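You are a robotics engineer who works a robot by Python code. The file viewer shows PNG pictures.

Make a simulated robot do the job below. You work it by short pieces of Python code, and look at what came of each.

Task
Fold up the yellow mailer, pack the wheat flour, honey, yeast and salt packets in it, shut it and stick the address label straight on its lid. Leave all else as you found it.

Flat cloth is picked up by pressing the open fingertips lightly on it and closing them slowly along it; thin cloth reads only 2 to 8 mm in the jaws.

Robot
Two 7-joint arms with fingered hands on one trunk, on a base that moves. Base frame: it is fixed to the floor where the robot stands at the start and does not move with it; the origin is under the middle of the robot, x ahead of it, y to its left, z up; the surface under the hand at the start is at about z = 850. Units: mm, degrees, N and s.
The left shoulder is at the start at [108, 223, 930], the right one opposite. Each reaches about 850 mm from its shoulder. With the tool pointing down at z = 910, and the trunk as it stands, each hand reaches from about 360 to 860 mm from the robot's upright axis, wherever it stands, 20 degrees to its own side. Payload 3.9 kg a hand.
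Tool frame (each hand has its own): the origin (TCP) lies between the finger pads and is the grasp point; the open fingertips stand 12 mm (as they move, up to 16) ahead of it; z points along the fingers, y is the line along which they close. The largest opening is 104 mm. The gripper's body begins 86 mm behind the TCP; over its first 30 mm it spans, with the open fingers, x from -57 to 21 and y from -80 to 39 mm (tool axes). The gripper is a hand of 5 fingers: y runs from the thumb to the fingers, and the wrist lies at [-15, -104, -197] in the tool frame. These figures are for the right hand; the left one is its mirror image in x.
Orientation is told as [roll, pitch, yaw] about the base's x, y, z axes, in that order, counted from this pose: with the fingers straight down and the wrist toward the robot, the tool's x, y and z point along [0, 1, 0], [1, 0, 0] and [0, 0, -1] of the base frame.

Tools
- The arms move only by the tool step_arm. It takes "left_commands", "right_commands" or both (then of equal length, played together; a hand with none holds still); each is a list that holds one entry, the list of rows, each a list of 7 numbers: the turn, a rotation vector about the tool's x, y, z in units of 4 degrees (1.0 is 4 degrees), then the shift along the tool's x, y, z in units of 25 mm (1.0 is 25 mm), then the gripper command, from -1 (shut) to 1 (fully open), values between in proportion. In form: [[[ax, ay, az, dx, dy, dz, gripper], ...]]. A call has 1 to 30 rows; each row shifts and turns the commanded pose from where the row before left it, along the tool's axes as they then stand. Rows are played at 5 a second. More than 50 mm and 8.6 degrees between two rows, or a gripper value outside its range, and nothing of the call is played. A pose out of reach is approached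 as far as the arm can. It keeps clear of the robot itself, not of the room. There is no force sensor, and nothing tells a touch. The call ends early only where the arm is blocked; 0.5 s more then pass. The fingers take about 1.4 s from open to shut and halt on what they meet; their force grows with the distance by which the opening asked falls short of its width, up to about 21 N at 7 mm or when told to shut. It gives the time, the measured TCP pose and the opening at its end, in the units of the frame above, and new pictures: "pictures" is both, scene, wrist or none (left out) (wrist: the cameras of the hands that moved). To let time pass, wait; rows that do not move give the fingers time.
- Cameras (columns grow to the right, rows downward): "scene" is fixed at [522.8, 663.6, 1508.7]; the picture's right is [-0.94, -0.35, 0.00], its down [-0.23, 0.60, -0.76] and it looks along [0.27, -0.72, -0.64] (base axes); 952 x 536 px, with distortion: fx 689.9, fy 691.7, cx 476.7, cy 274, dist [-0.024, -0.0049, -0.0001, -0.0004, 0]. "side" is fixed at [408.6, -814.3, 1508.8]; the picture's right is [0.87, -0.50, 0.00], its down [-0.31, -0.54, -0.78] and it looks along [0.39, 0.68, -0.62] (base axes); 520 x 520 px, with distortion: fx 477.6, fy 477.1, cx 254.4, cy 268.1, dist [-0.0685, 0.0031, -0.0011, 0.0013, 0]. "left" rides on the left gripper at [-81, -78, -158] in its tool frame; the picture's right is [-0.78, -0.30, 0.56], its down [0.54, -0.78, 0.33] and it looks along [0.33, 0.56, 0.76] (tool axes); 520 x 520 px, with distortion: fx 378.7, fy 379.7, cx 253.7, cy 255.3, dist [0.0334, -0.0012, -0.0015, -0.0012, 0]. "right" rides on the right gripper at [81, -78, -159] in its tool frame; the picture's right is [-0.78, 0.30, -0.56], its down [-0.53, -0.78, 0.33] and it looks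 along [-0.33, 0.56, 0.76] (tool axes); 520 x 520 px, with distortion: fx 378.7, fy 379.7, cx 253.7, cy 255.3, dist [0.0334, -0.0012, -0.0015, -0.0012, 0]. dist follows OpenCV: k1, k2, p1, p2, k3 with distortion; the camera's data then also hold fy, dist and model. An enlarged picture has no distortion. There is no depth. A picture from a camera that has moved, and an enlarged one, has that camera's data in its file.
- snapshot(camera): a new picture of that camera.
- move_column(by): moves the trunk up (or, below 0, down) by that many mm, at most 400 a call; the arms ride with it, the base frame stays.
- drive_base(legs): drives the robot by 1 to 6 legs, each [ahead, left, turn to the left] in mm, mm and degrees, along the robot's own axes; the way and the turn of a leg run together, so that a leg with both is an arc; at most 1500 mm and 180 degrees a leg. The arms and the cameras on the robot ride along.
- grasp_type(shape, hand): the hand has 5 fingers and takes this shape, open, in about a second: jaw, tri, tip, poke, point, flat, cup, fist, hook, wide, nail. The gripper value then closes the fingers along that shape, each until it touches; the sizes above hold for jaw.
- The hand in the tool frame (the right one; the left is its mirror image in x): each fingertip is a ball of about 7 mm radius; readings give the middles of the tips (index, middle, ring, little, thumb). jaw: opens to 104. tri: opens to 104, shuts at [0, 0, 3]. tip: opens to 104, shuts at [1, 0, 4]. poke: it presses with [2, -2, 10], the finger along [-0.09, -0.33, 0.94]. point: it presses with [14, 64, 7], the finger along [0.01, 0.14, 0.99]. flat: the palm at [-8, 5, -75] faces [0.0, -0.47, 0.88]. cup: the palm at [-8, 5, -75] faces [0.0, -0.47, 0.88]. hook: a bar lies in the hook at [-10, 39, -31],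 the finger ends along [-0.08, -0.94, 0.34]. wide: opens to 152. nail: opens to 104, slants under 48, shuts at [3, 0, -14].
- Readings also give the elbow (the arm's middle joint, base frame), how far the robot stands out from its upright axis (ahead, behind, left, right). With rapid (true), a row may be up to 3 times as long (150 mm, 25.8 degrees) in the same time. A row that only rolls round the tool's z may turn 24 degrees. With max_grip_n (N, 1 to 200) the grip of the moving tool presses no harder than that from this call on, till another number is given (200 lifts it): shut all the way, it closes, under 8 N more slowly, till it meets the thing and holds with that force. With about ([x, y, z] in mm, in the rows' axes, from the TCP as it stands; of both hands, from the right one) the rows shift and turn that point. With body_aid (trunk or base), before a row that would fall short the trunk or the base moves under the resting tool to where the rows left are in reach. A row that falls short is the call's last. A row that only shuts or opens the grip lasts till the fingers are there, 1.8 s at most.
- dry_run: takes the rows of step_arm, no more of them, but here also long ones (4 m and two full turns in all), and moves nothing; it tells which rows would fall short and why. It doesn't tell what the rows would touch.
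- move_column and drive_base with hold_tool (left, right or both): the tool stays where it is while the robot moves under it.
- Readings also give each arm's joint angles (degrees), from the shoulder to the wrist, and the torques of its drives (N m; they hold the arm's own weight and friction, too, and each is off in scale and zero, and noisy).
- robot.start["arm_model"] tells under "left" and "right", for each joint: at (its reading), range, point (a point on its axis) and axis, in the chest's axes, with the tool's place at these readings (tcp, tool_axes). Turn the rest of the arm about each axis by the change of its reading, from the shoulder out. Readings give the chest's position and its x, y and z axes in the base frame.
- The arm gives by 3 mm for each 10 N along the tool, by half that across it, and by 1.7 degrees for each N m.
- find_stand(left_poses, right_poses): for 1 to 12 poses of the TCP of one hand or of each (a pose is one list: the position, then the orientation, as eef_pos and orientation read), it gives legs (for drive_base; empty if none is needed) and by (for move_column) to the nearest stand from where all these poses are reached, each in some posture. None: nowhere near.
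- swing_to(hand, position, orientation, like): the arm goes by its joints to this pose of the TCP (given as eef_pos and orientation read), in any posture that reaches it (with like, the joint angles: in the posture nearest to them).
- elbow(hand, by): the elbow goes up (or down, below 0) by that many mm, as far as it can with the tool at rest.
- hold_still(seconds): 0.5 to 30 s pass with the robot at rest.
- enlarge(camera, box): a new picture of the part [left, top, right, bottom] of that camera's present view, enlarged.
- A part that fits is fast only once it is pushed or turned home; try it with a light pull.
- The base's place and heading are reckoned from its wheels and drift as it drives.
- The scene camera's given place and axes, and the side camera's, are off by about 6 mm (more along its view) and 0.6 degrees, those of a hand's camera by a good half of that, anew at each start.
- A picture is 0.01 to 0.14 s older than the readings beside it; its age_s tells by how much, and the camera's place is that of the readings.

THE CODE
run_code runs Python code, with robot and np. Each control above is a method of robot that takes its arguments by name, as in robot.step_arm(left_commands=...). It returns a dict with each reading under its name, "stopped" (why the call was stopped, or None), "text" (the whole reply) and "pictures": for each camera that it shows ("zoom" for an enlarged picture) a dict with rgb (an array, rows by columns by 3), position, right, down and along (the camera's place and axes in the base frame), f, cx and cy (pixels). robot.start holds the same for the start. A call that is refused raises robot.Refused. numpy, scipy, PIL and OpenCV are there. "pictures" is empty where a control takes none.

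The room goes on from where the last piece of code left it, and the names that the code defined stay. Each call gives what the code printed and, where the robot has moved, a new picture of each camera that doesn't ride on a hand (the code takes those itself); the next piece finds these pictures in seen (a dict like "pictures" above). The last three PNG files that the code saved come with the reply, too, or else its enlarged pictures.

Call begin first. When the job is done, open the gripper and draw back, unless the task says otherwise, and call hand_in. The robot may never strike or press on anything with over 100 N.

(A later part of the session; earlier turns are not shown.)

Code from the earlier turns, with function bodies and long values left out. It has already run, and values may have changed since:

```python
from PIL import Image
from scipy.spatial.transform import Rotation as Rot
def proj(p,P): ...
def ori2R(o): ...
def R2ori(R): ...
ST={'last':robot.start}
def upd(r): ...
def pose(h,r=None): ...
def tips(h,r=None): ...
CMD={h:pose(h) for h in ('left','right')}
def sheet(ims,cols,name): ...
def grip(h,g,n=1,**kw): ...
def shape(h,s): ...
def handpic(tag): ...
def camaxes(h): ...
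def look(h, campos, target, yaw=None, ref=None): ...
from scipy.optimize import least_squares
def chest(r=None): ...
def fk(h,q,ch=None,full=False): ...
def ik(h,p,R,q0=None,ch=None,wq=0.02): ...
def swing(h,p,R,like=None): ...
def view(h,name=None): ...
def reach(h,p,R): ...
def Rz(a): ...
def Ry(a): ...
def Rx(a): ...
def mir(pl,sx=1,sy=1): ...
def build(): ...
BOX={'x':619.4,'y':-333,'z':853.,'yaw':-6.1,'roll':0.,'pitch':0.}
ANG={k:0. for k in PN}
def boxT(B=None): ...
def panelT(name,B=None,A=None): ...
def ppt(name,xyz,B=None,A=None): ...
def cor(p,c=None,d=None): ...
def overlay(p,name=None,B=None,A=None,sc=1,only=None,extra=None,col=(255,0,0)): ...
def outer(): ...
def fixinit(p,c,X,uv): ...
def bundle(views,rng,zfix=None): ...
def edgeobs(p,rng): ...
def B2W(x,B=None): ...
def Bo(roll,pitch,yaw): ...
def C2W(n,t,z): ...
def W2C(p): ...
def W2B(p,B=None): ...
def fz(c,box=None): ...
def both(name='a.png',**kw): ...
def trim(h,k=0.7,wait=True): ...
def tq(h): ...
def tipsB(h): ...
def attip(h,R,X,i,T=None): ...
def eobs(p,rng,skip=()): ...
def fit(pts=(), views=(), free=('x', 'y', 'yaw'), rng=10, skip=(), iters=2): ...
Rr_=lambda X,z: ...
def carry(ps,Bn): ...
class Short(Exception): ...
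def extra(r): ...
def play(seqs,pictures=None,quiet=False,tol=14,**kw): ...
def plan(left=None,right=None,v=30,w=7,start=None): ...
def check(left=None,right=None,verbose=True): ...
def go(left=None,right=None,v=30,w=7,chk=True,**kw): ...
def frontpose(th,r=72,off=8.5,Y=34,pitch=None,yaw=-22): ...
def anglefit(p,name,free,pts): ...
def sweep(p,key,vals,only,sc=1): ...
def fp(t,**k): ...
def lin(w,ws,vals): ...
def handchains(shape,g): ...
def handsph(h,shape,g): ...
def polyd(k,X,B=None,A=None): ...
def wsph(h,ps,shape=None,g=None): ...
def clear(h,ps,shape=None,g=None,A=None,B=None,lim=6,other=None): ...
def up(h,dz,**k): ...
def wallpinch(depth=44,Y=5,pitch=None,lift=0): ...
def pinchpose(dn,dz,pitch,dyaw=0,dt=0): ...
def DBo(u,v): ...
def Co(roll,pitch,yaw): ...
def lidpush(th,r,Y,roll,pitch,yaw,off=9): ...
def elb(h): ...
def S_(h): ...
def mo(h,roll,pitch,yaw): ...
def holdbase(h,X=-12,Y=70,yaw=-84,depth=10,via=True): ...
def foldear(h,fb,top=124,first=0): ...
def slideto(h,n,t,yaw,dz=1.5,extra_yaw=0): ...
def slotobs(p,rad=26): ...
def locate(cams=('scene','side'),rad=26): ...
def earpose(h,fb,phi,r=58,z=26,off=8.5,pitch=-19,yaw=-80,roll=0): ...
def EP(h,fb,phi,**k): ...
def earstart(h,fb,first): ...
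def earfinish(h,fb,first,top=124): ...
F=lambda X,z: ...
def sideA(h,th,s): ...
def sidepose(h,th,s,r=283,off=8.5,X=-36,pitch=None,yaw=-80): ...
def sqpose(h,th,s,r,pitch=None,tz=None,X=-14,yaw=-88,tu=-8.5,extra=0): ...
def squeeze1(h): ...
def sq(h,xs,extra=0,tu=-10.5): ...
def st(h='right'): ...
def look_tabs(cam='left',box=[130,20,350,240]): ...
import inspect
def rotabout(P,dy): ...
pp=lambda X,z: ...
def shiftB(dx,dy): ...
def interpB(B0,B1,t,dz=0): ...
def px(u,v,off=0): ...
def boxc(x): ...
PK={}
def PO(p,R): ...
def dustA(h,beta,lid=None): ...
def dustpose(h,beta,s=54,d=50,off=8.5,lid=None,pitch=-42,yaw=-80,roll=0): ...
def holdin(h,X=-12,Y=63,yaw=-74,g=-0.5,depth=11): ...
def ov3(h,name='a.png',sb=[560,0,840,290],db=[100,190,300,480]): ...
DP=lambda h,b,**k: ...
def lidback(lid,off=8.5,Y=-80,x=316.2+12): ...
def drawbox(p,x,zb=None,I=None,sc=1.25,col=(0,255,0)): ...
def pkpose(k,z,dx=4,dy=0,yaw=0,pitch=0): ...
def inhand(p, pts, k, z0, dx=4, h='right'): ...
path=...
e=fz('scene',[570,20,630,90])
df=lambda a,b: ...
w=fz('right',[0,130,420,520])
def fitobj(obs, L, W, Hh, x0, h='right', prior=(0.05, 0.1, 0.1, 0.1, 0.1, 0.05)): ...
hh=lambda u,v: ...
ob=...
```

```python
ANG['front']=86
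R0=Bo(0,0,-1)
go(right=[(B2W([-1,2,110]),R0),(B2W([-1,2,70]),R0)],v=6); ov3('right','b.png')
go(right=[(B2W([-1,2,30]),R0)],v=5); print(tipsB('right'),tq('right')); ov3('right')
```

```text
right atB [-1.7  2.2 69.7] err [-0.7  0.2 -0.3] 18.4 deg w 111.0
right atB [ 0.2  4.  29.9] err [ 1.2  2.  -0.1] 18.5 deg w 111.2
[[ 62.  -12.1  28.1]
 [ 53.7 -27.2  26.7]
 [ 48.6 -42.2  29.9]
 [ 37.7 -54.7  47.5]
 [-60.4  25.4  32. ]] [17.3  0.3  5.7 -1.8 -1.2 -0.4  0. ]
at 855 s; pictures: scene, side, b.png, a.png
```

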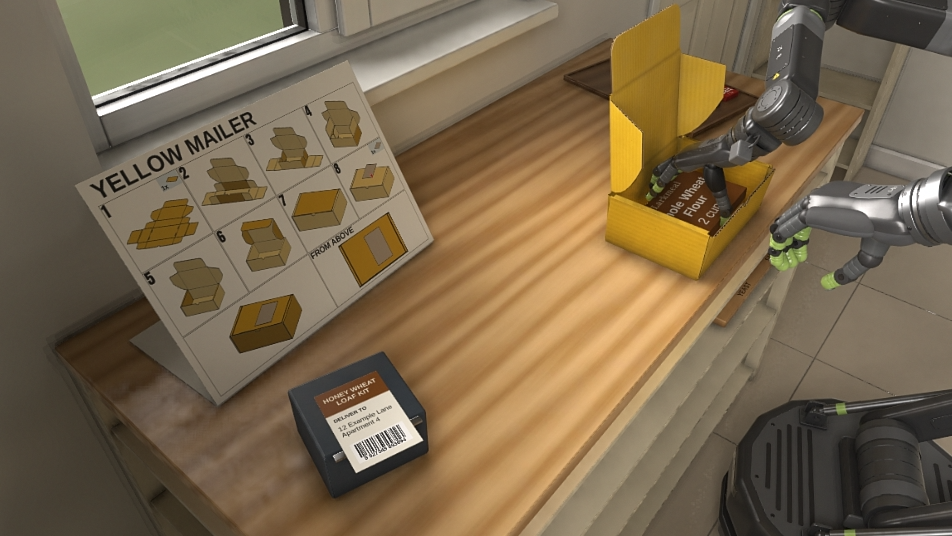

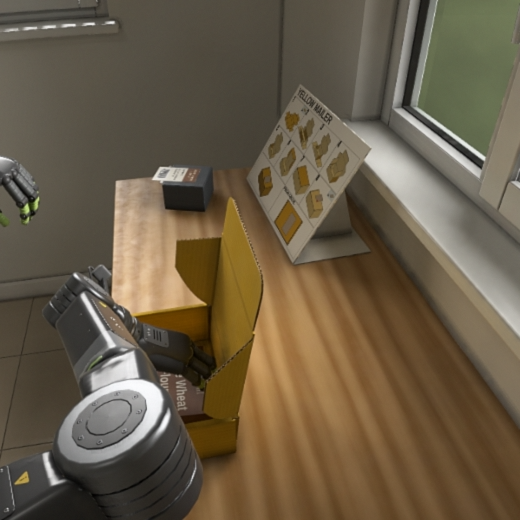

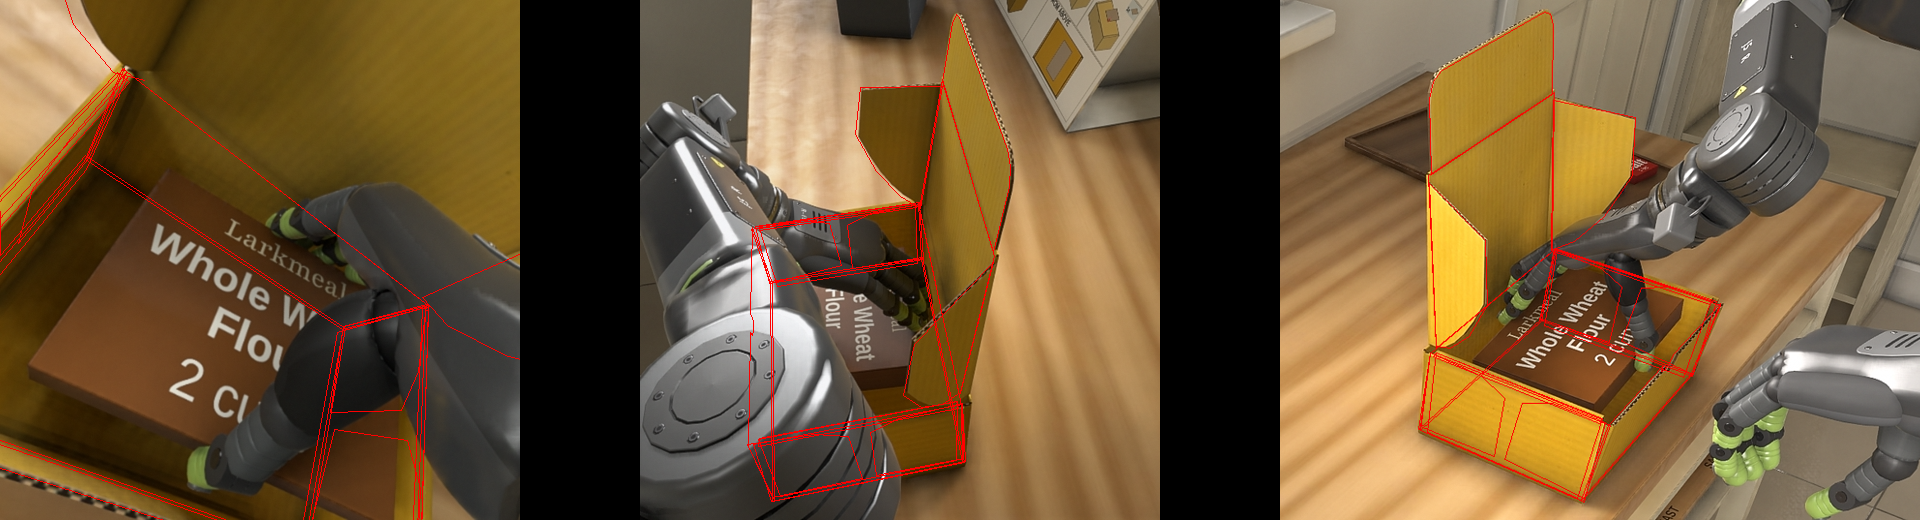

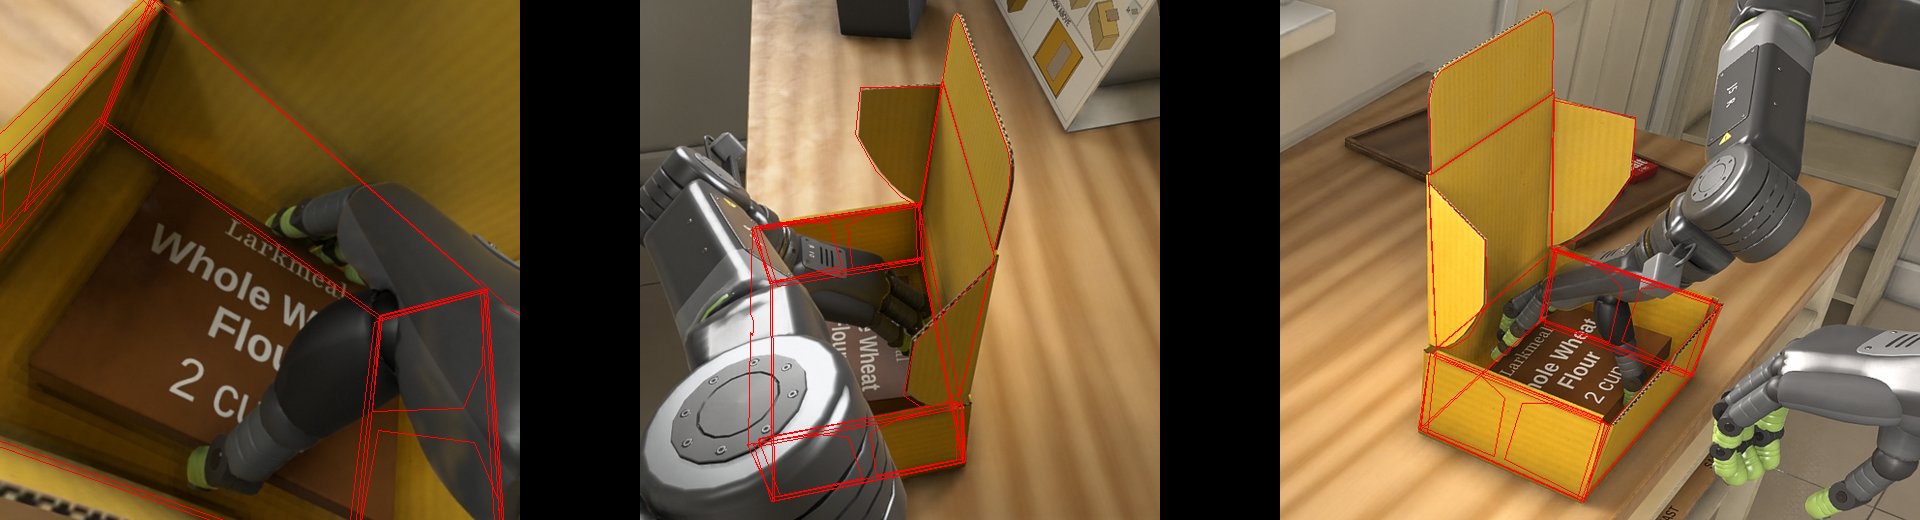

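```python
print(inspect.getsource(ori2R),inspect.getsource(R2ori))
Rf=R0.copy(); R0=np.array([[0,1,0],[1,0,0],[0,0,-1.]])
print(tipsB('right'), np.degrees(Rot.from_matrix(pose('right')[1].T@CMD['right'][1]).magnitude()))
# which globals do my helpers rely on?
import types
used=set()
for k,v in list(globals().items()):
    if isinstance(v,types.FunctionType) and v.__module__ in (None,'__main__',__name__):
        def names(co):
            s=set(co.co_names)
            for c_ in co.co_consts:
                if isinstance(c_,types.CodeType): s|=names(c_)
            return s
        used|=names(v.__code__)
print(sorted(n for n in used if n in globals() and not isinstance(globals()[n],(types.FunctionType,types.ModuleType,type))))
```

```text
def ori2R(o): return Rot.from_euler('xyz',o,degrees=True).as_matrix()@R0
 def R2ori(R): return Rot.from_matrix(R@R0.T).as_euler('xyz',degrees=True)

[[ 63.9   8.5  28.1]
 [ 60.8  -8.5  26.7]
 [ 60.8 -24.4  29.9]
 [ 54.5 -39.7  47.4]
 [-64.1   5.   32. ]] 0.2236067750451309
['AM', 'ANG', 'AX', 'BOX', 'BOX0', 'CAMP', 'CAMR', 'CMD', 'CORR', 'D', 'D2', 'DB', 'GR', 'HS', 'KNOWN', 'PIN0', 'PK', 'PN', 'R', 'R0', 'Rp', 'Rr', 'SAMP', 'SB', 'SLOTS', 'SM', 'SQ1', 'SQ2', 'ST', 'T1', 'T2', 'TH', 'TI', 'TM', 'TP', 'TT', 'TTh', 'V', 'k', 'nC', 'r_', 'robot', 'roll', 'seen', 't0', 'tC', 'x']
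at 855 s; pictures: none, as the robot has not moved
```

```python
t0=tq('right')
go(right=(B2W([-1,2,20]),Rf),v=3); print(tq('right')-t0); i1=Image.fromarray(fz('right')['rgb'])
go(right=(B2W([-1,2,15]),Rf),v=2); print(tq('right')-t0); i2=Image.fromarray(fz('right')['rgb'])
r=grip('right',0.6,n=2); print(r['right_width'],tipsB('right'))
go(right=[(B2W([-1,2,40]),Rf)],v=4); i3=Image.fromarray(fz('right')['rgb'])
go(right=[(B2W([-3,2,100]),Rf),(B2W([-10,2,150]),Rf)],v=12)
sheet([i1,i2,i3],3,'b.png'); ov3('right')
```

```text
right atB [ 0.7  1.9 20.8] err [ 1.7 -0.1  0.8] 0.4 deg w 111.3
[-1.3 -0.1 -1.   0.   0.3  0.1 -0.1]
right atB [-0.3  3.2 15.9] err [0.7 1.2 0.9] 0.4 deg w 111.6
[-1.8  0.2 -1.   0.7  0.3  0.3 -0.1]
118.3 [[ 69.6   8.1  17.4]
 [ 66.5  -9.1  14.1]
 [ 65.3 -26.2  17.9]
 [ 57.7 -40.1  34.7]
 [-66.7   4.6  18. ]]
right atB [ 0.3  2.1 40.3] err [1.3 0.1 0.3] 0.3 deg w 121.4
right atB [ -9.3   3.8 150.6] err [0.7 1.8 0.6] 0.3 deg w 121.8
at 864 s; pictures: scene, side, b.png, a.png
```

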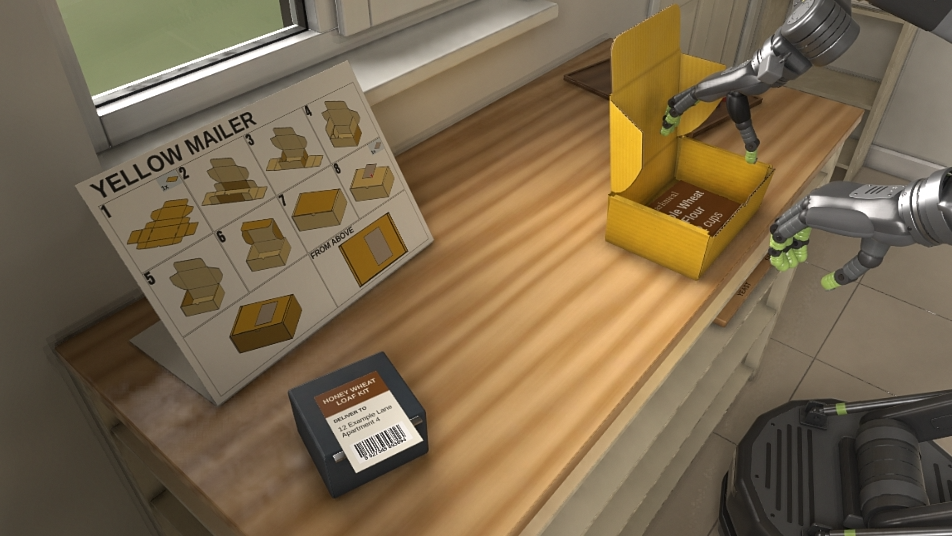

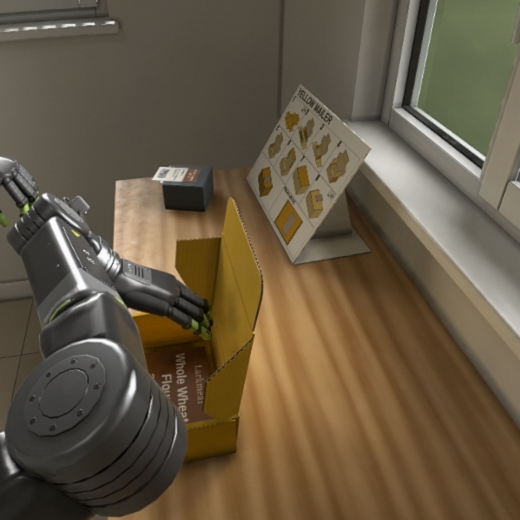

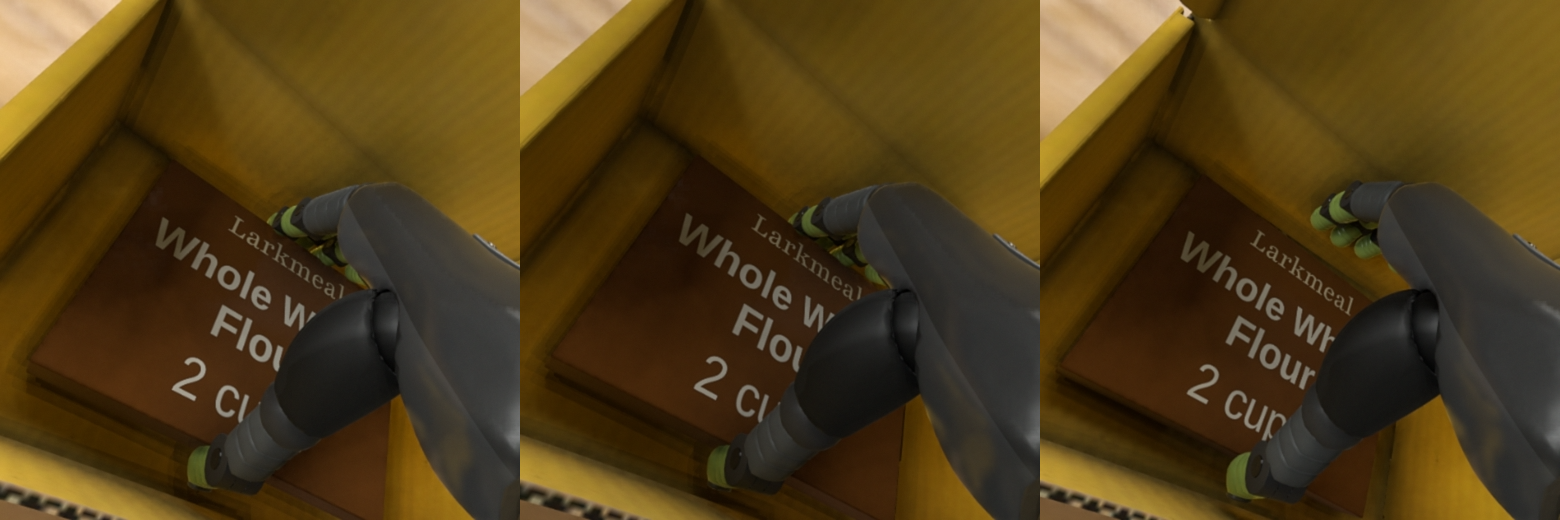

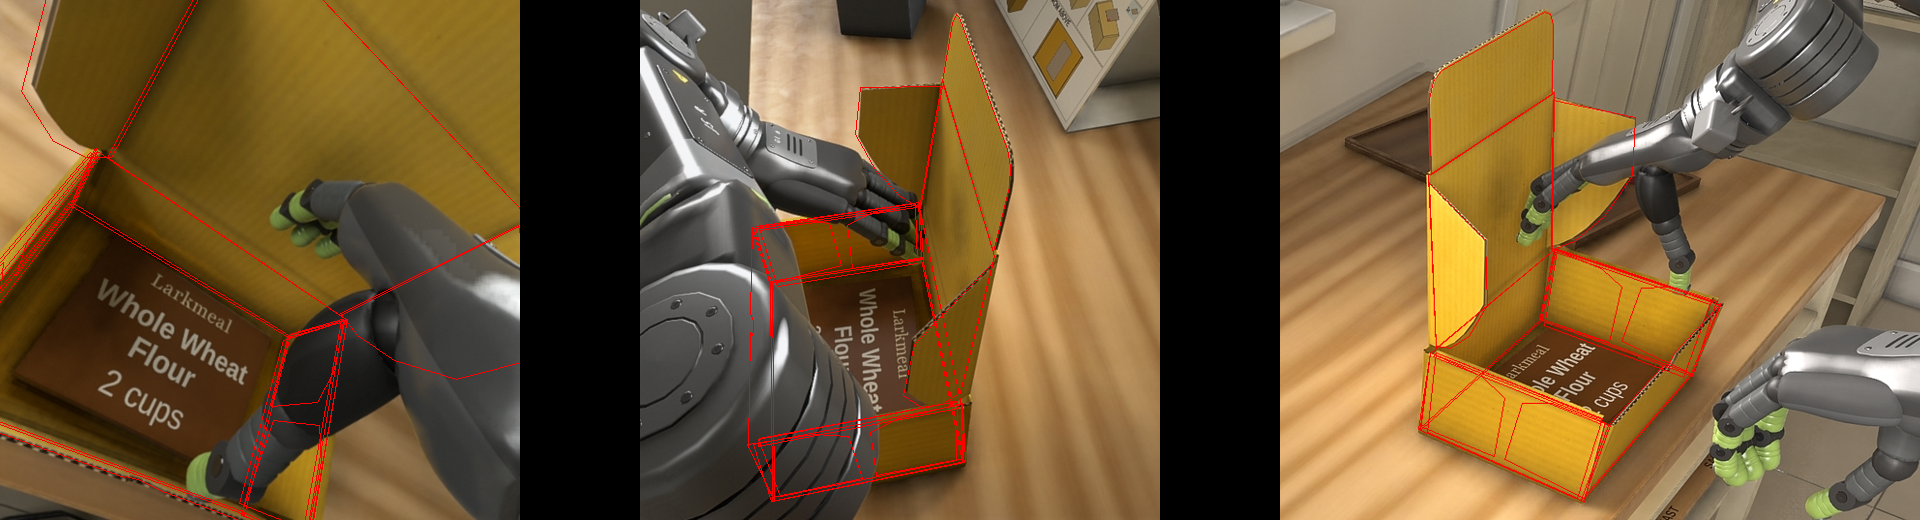

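```python
go(right=path[::-1][1:-1],v=30,w=6); shape('right','jaw'); grip('right',0.42)
go(right=pkpose('honey',930,dx=4)); trim('right'); go(right=pkpose('honey',895,dx=4),v=10); trim('right')
a=fz('right'); I=drawbox(a,PK['honey'],855.3,sc=1.8); I=drawbox(a,PK['cocoa'],855.3,I=I,sc=1.8); I.save('a.png'); print(W2C(tips('right')))
```

```text
right atB [ 147.7 -371.   157.4] err [-0.3 -1.   0.7] 0.2 deg w 121.8
right atB [ 257.1 -431.9   76.1] err [-0.2  1.  -0.6] 0.2 deg w 73.4
right atB [ 257.8 -431.7   40.3] err [ 0.5  1.2 -1.4] 0.2 deg w 73.4
[[ 914.2 -584.4  889.5]
 [ 911.6 -601.5  889.2]
 [ 908.  -616.6  893.5]
 [ 906.4 -631.5  905.8]
 [ 825.3 -573.2  891. ]]
at 875 s; pictures: scene, side, a.png
```

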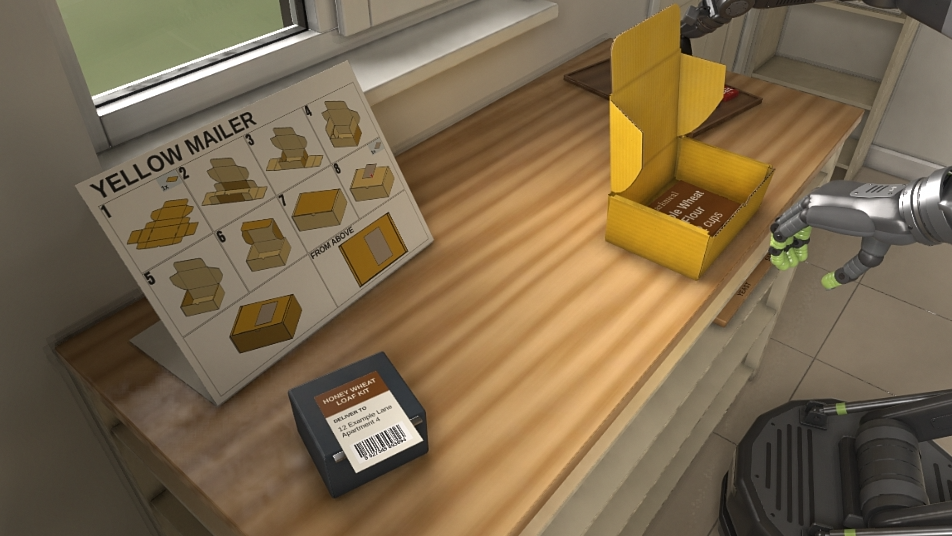

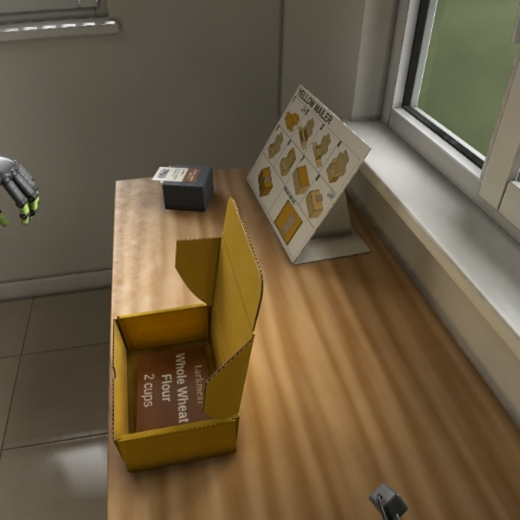

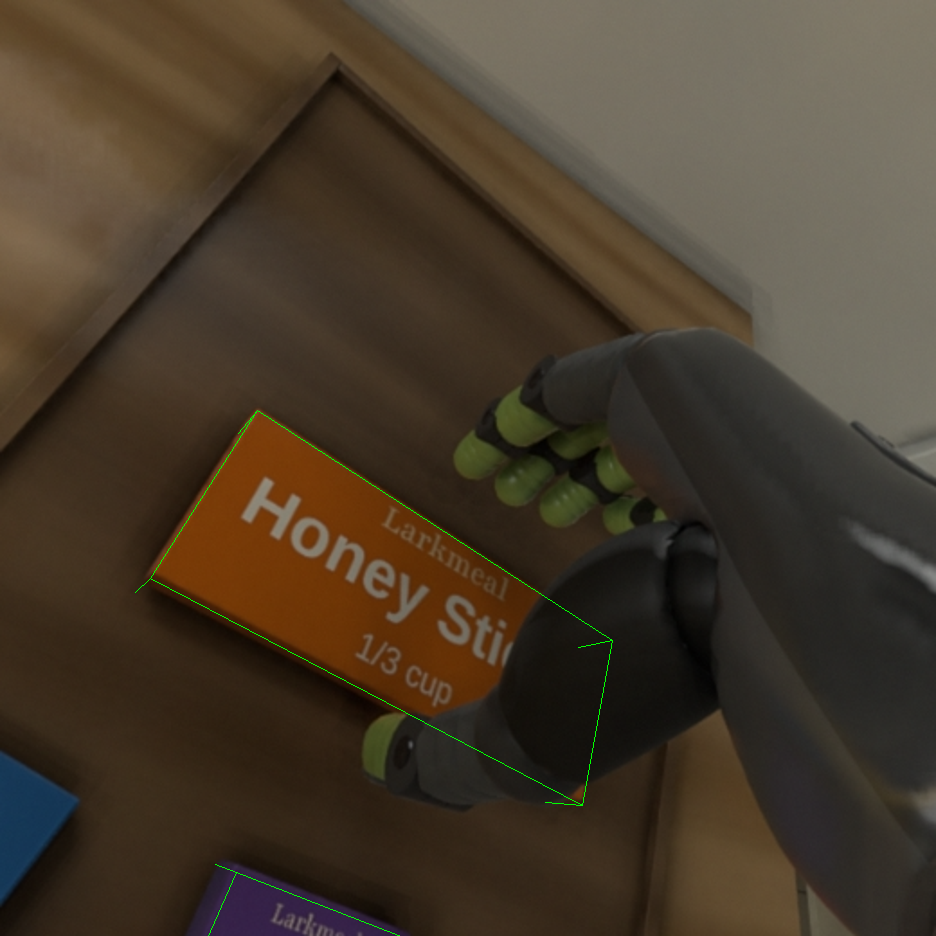

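```python
t0=tq('right'); go(right=pkpose('honey',867.3,dx=4),v=4); print(W2C(tips('right'))[:,2],tq('right')-t0)
r=grip('right',-0.12,n=3,max_grip_n=12); print(r['right_width'],r['right_fingertips'])
a=fz('right')
go(right=(CMD['right'][0]+[0,0,35],None),v=5); b=fz('right')
r=upd(robot.hold_still(seconds=2)); print(r['right_width'],r['right_fingertips']); c=fz('right')
sheet([Image.fromarray(a['rgb']),Image.fromarray(c['rgb']),df(b,c)],3,'a.png')
```

```text
right atB [ 258.3 -433.6   16.2] err [ 1.  -0.6  2.2] 0.2 deg w 73.4
[865.4 865.1 869.3 881.7 866.9] [-2.2  0.6 -0.9  0.5  0.4  0.   0.1]
49.5 [[6.0, 32.0, 4.6], [-10.8, 32.2, 4.1], [-27.7, 32.2, 0.8], [-41.7, 28.7, -11.8], [1.2, -34.3, 2.8]]
right atB [ 258.  -433.3   50.2] err [ 0.7 -0.4  1.2] 0.3 deg w 49.7
49.7 [[6.0, 32.0, 4.6], [-10.8, 32.2, 4.1], [-27.7, 32.2, 0.8], [-41.7, 28.7, -11.8], [-0.2, -34.2, 2.9]]
at 882 s; pictures: scene, side, a.png
```

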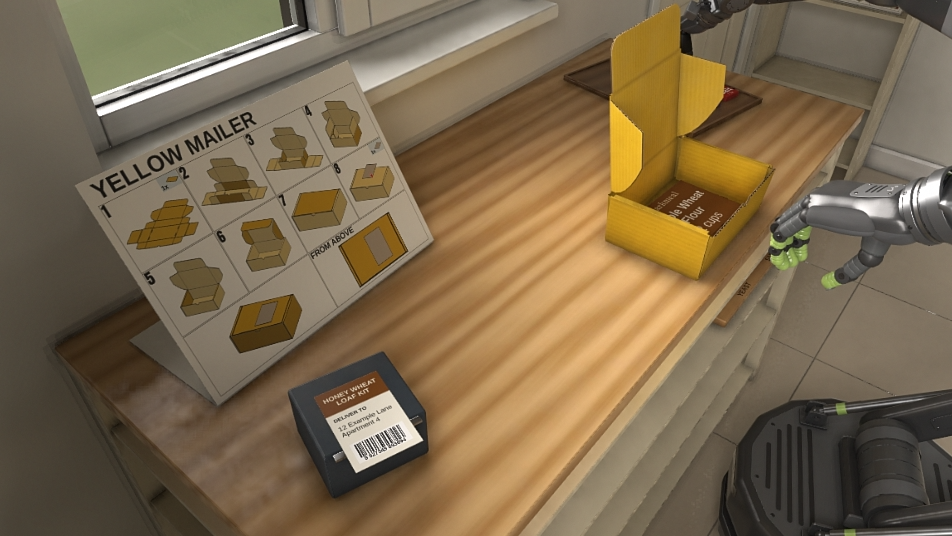

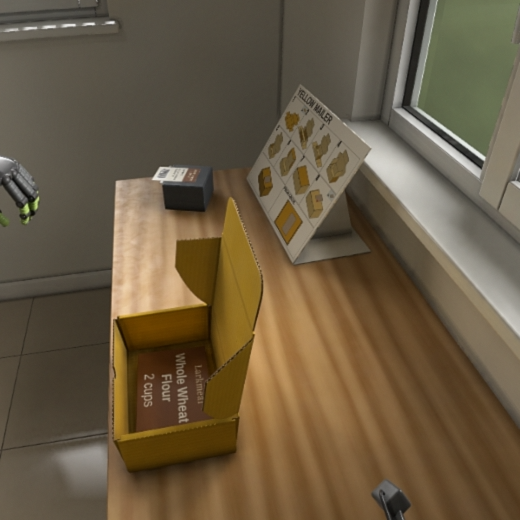

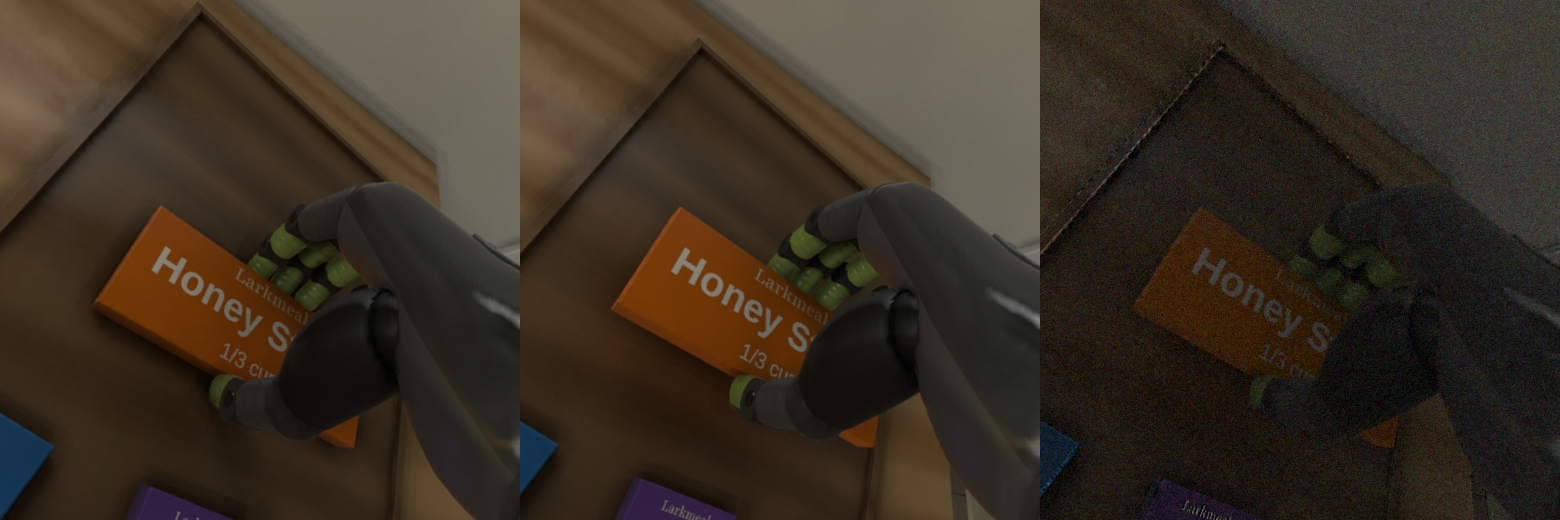

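```python
Rb=Bo(0,0,0)
go(right=[(C2W(850,-575,960),Co(0,0,-9))]+path[1:-1]+[(B2W([5,3,125]),Rb),(B2W([16,3,95]),Rb)],v=22,w=4); trim('right')
print(clear('right',(B2W([16,3,40]),Rb),'jaw',0.2))
go(right=(B2W([16,3,55]),Rb),v=6); t0=tq('right'); i1=Image.fromarray(fz('right')['rgb'])
go(right=(B2W([16,3,39.5]),Rb),v=3); print(tq('right')-t0); i2=Image.fromarray(fz('right')['rgb'])
r=grip('right',0.2,n=2); print(r['right_width'])
go(right=[(B2W([15,3,62]),Rb)],v=4); go(right=[(B2W([12,3,100]),Rb),(B2W([-10,2,150]),Rb)],v=15)
sheet([i1,i2,Image.fromarray(fz('right')['rgb'])],3,'a.png')
```

```text
right atB [17.1  1.8 93.6] err [ 1.1 -1.2 -1.4] 0.4 deg w 49.7
['middle1-back(in) 3', 'middle2-back(in) 3', 'ring1-back(in) 3', 'ring2-back(in) 3', 'middle1-lid(in) 5', 'middle2-lid(in) 5', 'ring1-lid(in) 5', 'ring2-lid(in) 5']
right atB [14.2  2.9 55.4] err [-1.8 -0.1  0.4] 0.5 deg w 49.7
right atB [14.   4.6 40.2] err [-2.   1.6  0.7] 0.5 deg w 49.7
[-0.1  0.8 -0.   0.5 -0.   0.1  0. ]
62.5
right atB [13.1  2.4 63.9] err [-1.9 -0.6  1.9] 0.4 deg w 62.5
right atB [-12.5   2.  151.1] err [-2.5  0.   1.1] 0.5 deg w 62.5
at 900 s; pictures: scene, side, a.png
```

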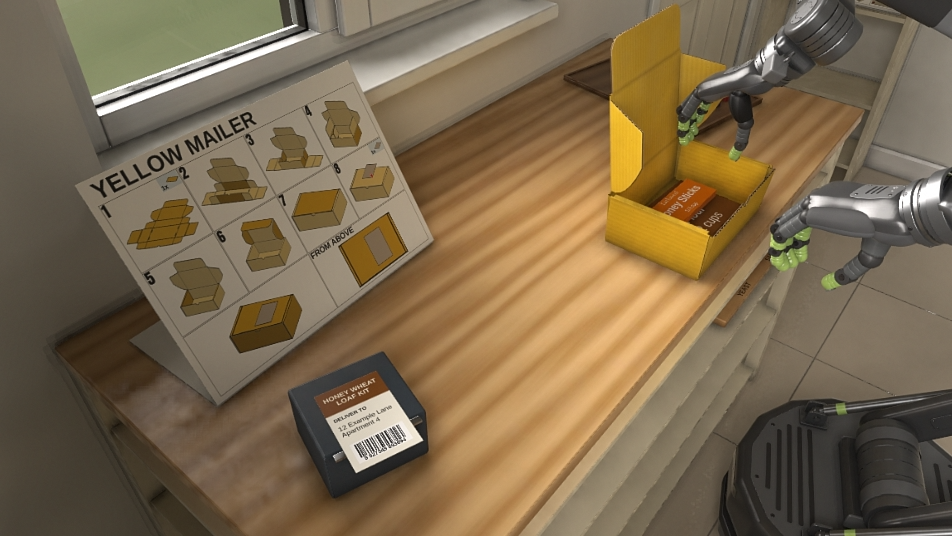

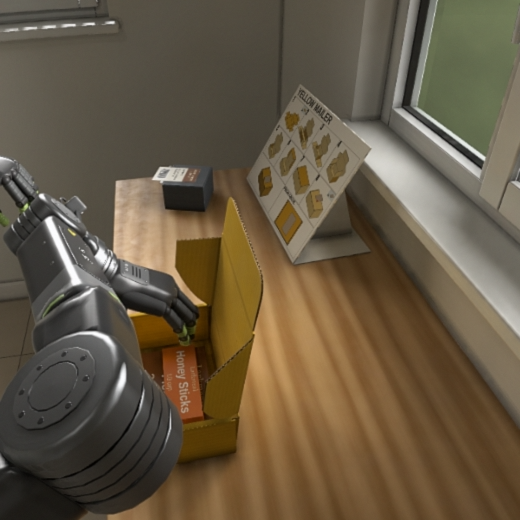

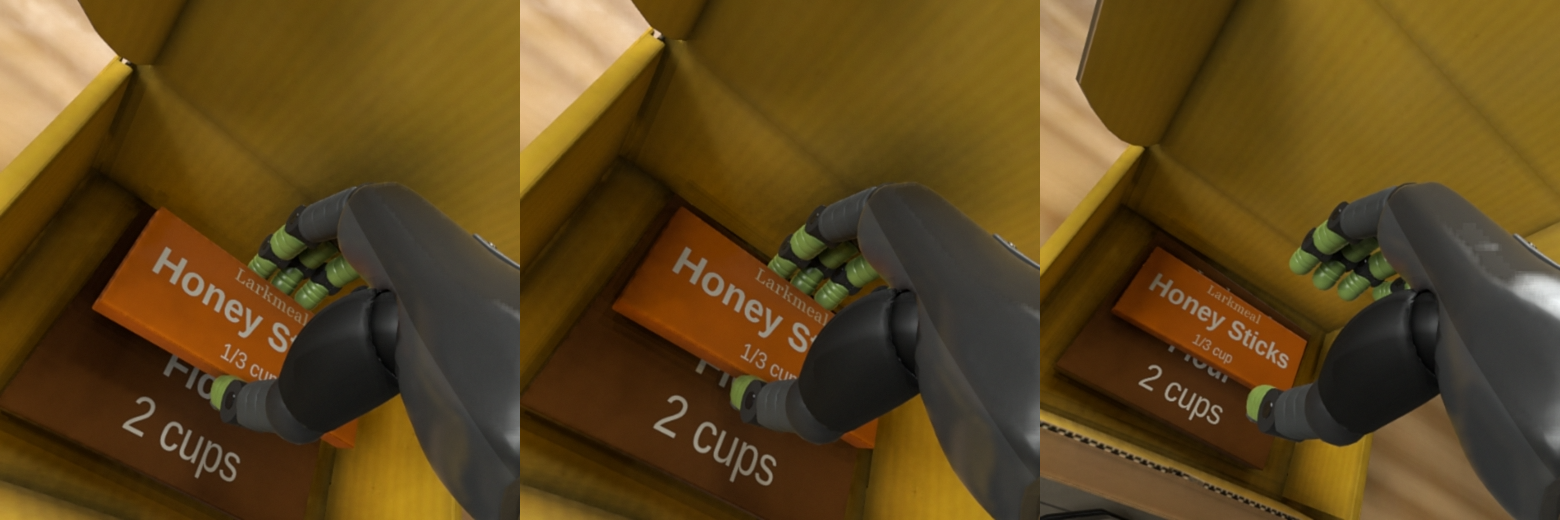

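```python
grip('right',-0.95)
S,N=handsph('right','jaw',-0.95); zt=41; top=44
dz=np.maximum((zt-S[:,2])-top,0); m=dz<S[:,3]; yy=S[m,1]+np.sqrt(S[m,3]**2-dz[m]**2); print(yy.max(),N[m][yy.argmax()])
print(clear('right',(B2W([-40,10,zt]),Rb),'jaw',-0.95))
Xs=-15-yy.max()
go(right=[(B2W([-25,10,110]),Rb),(B2W([Xs-7,10,75]),Rb)],v=15); trim('right'); go(right=(B2W([Xs-7,10,zt]),Rb),v=6)
go(right=(B2W([Xs+12,10,zt]),Rb),v=3); go(right=[(B2W([Xs+6,10,zt+3]),Rb),(B2W([-25,5,100]),Rb),(B2W([-15,2,150]),Rb)],v=12)
a=fz('right')
def bx(X,Y,z,L,W,yaw=0): c=W2C(B2W([X,Y,z])); return np.array([c[0],c[1],c[2],yaw+BOX['yaw']+17.6,L,W])
I=drawbox(a,bx(25,0,44,148,56),sc=1.8); I=drawbox(a,bx(0,0,26,164,115.6),I=I,sc=1.8); I.save('a.png')
```

```text
23.58522790174397 middle2
['thumb1-front(in) 5']
right atB [-48.    9.8  76. ] err [-2.4 -0.2  1. ] 0.5 deg w 2.6
right atB [-45.6  10.   42. ] err [0. 0. 1.] 0.3 deg w 2.6
right atB [-28.    9.9  42.2] err [-1.4 -0.1  1.2] 0.2 deg w 2.7
right atB [-16.    4.  151.6] err [-1.   2.   1.6] 0.2 deg w 2.4
at 911 s; pictures: scene, side, a.png
```

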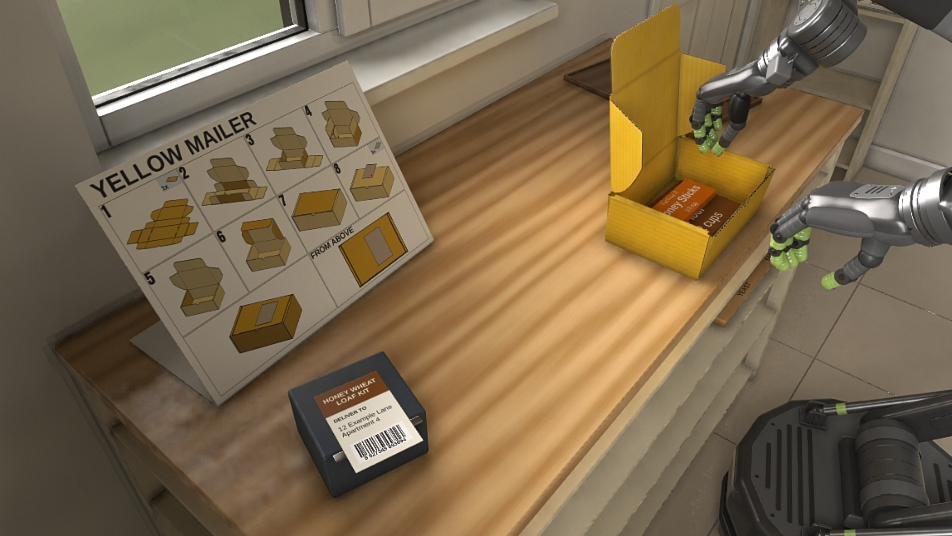

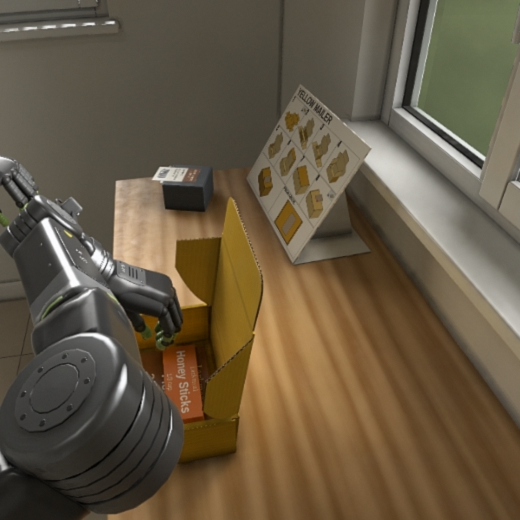

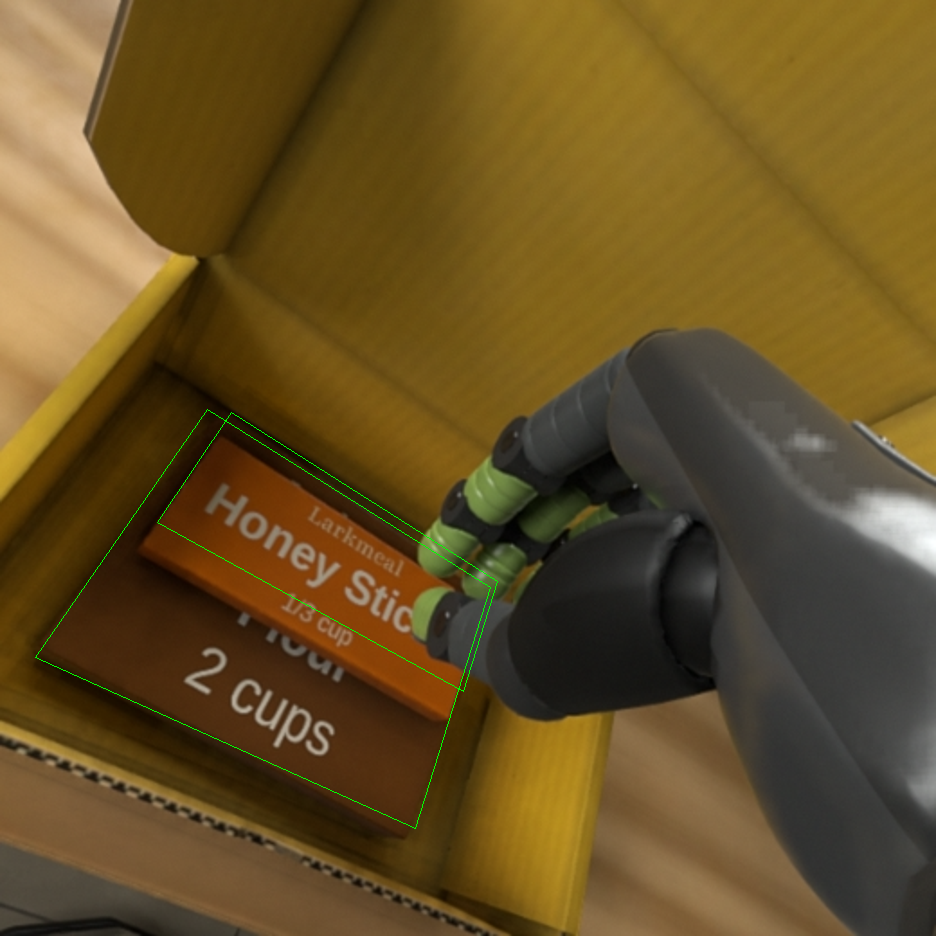

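```python
zt=38.5
go(right=[(B2W([-25,10,110]),Rb),(B2W([-38,8,70]),Rb)],v=15); go(right=(B2W([-38,8,zt]),Rb),v=6)
go(right=(B2W([-15,8,zt]),Rb),v=3); print(tipsB('right')); go(right=[(B2W([-21,8,zt+3]),Rb),(B2W([-22,5,100]),Rb),(B2W([-15,2,150]),Rb)],v=12)
a=fz('right')
I=drawbox(a,bx(25,0,43,148,56),sc=1.8); I=drawbox(a,bx(0,0,26,164,115.6),I=I,sc=1.8); I.save('a.png')
```

```text
right atB [-39.  10.  70.] err [-1.  2.  0.] 0.3 deg w 2.4
right atB [-38.4   9.6  38.9] err [-0.4  1.6  0.4] 0.2 deg w 2.4
right atB [-14.3   9.8  39.9] err [0.7 1.8 1.4] 0.2 deg w 2.8
[[ -5.6  15.8  36.1]
 [ -6.4  -1.4  35.6]
 [ -5.4 -16.9  40.6]
 [ -2.9 -31.7  51.9]
 [-23.6  10.7  37.3]]
right atB [-14.9   2.7 151. ] err [0.1 0.7 1. ] 0.4 deg w 2.9
at 919 s; pictures: scene, side, a.png
```

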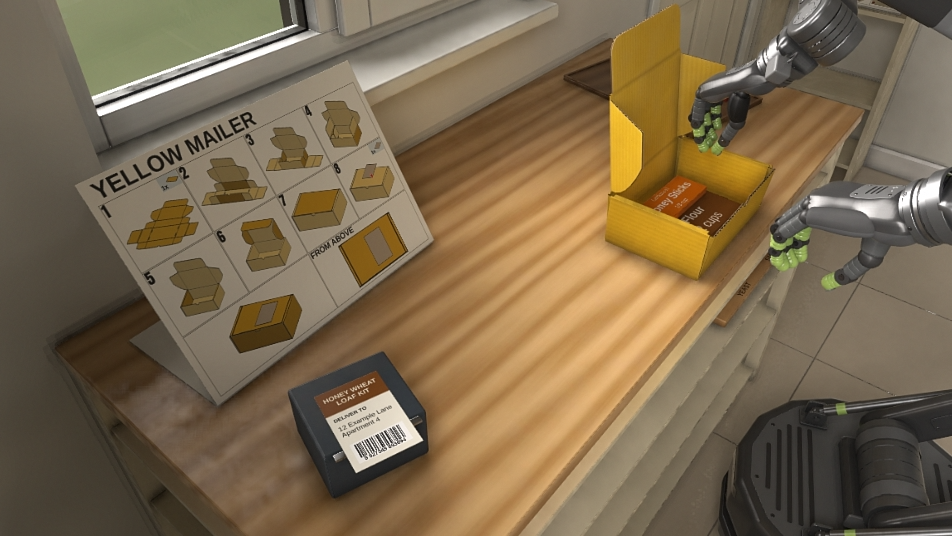

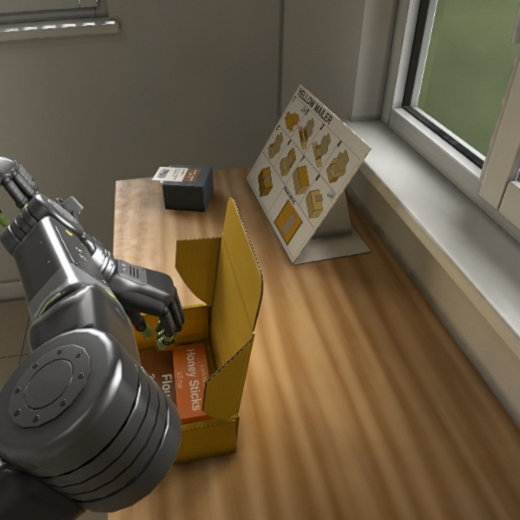

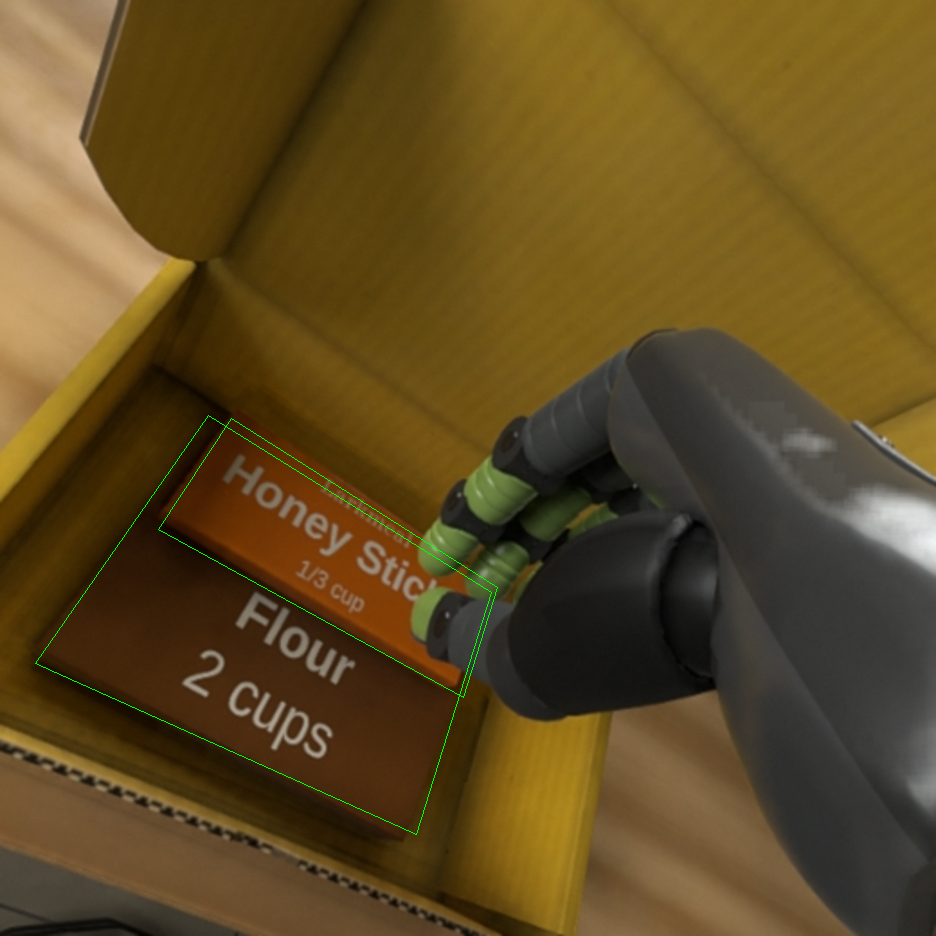

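```python
go(right=path[::-1][1:-2]+[(C2W(740,-490,985),Co(0,0,-15))],v=30,w=6); shape('right','tri'); r=grip('right',0.42); print(r['right_width'],r['right_fingertips'])
go(right=pkpose('yeast',905,dx=1),v=15); trim('right')
a=fz('right'); I=drawbox(a,PK['yeast'],855.3,sc=1.8); I=drawbox(a,PK['cocoa'],855.3,I=I,sc=1.8); I=drawbox(a,PK['salt'],855.3,I=I,sc=1.8); I.save('a.png'); print(W2C(tips('right')))
```

```text
right atB [ 128.1 -339.   130.8] err [ 0.1  1.  -0.9] 0.3 deg w 2.9
76.2 [[8.8, 44.4, 4.6], [-9.4, 44.3, 3.2], [-25.4, -6.8, -55.1], [-35.3, -8.1, -62.5], [0.0, -44.7, 2.2]]
right atB [ 175.8 -327.1   52.9] err [1.5 3.5 1.2] 0.3 deg w 76.2
[[ 832.5 -484.1  901.7]
 [ 826.2 -501.2  903.1]
 [ 772.5 -498.9  961.2]
 [ 767.9 -507.8  968.6]
 [ 745.7 -462.2  903.7]]
at 929 s; pictures: scene, side, a.png
```

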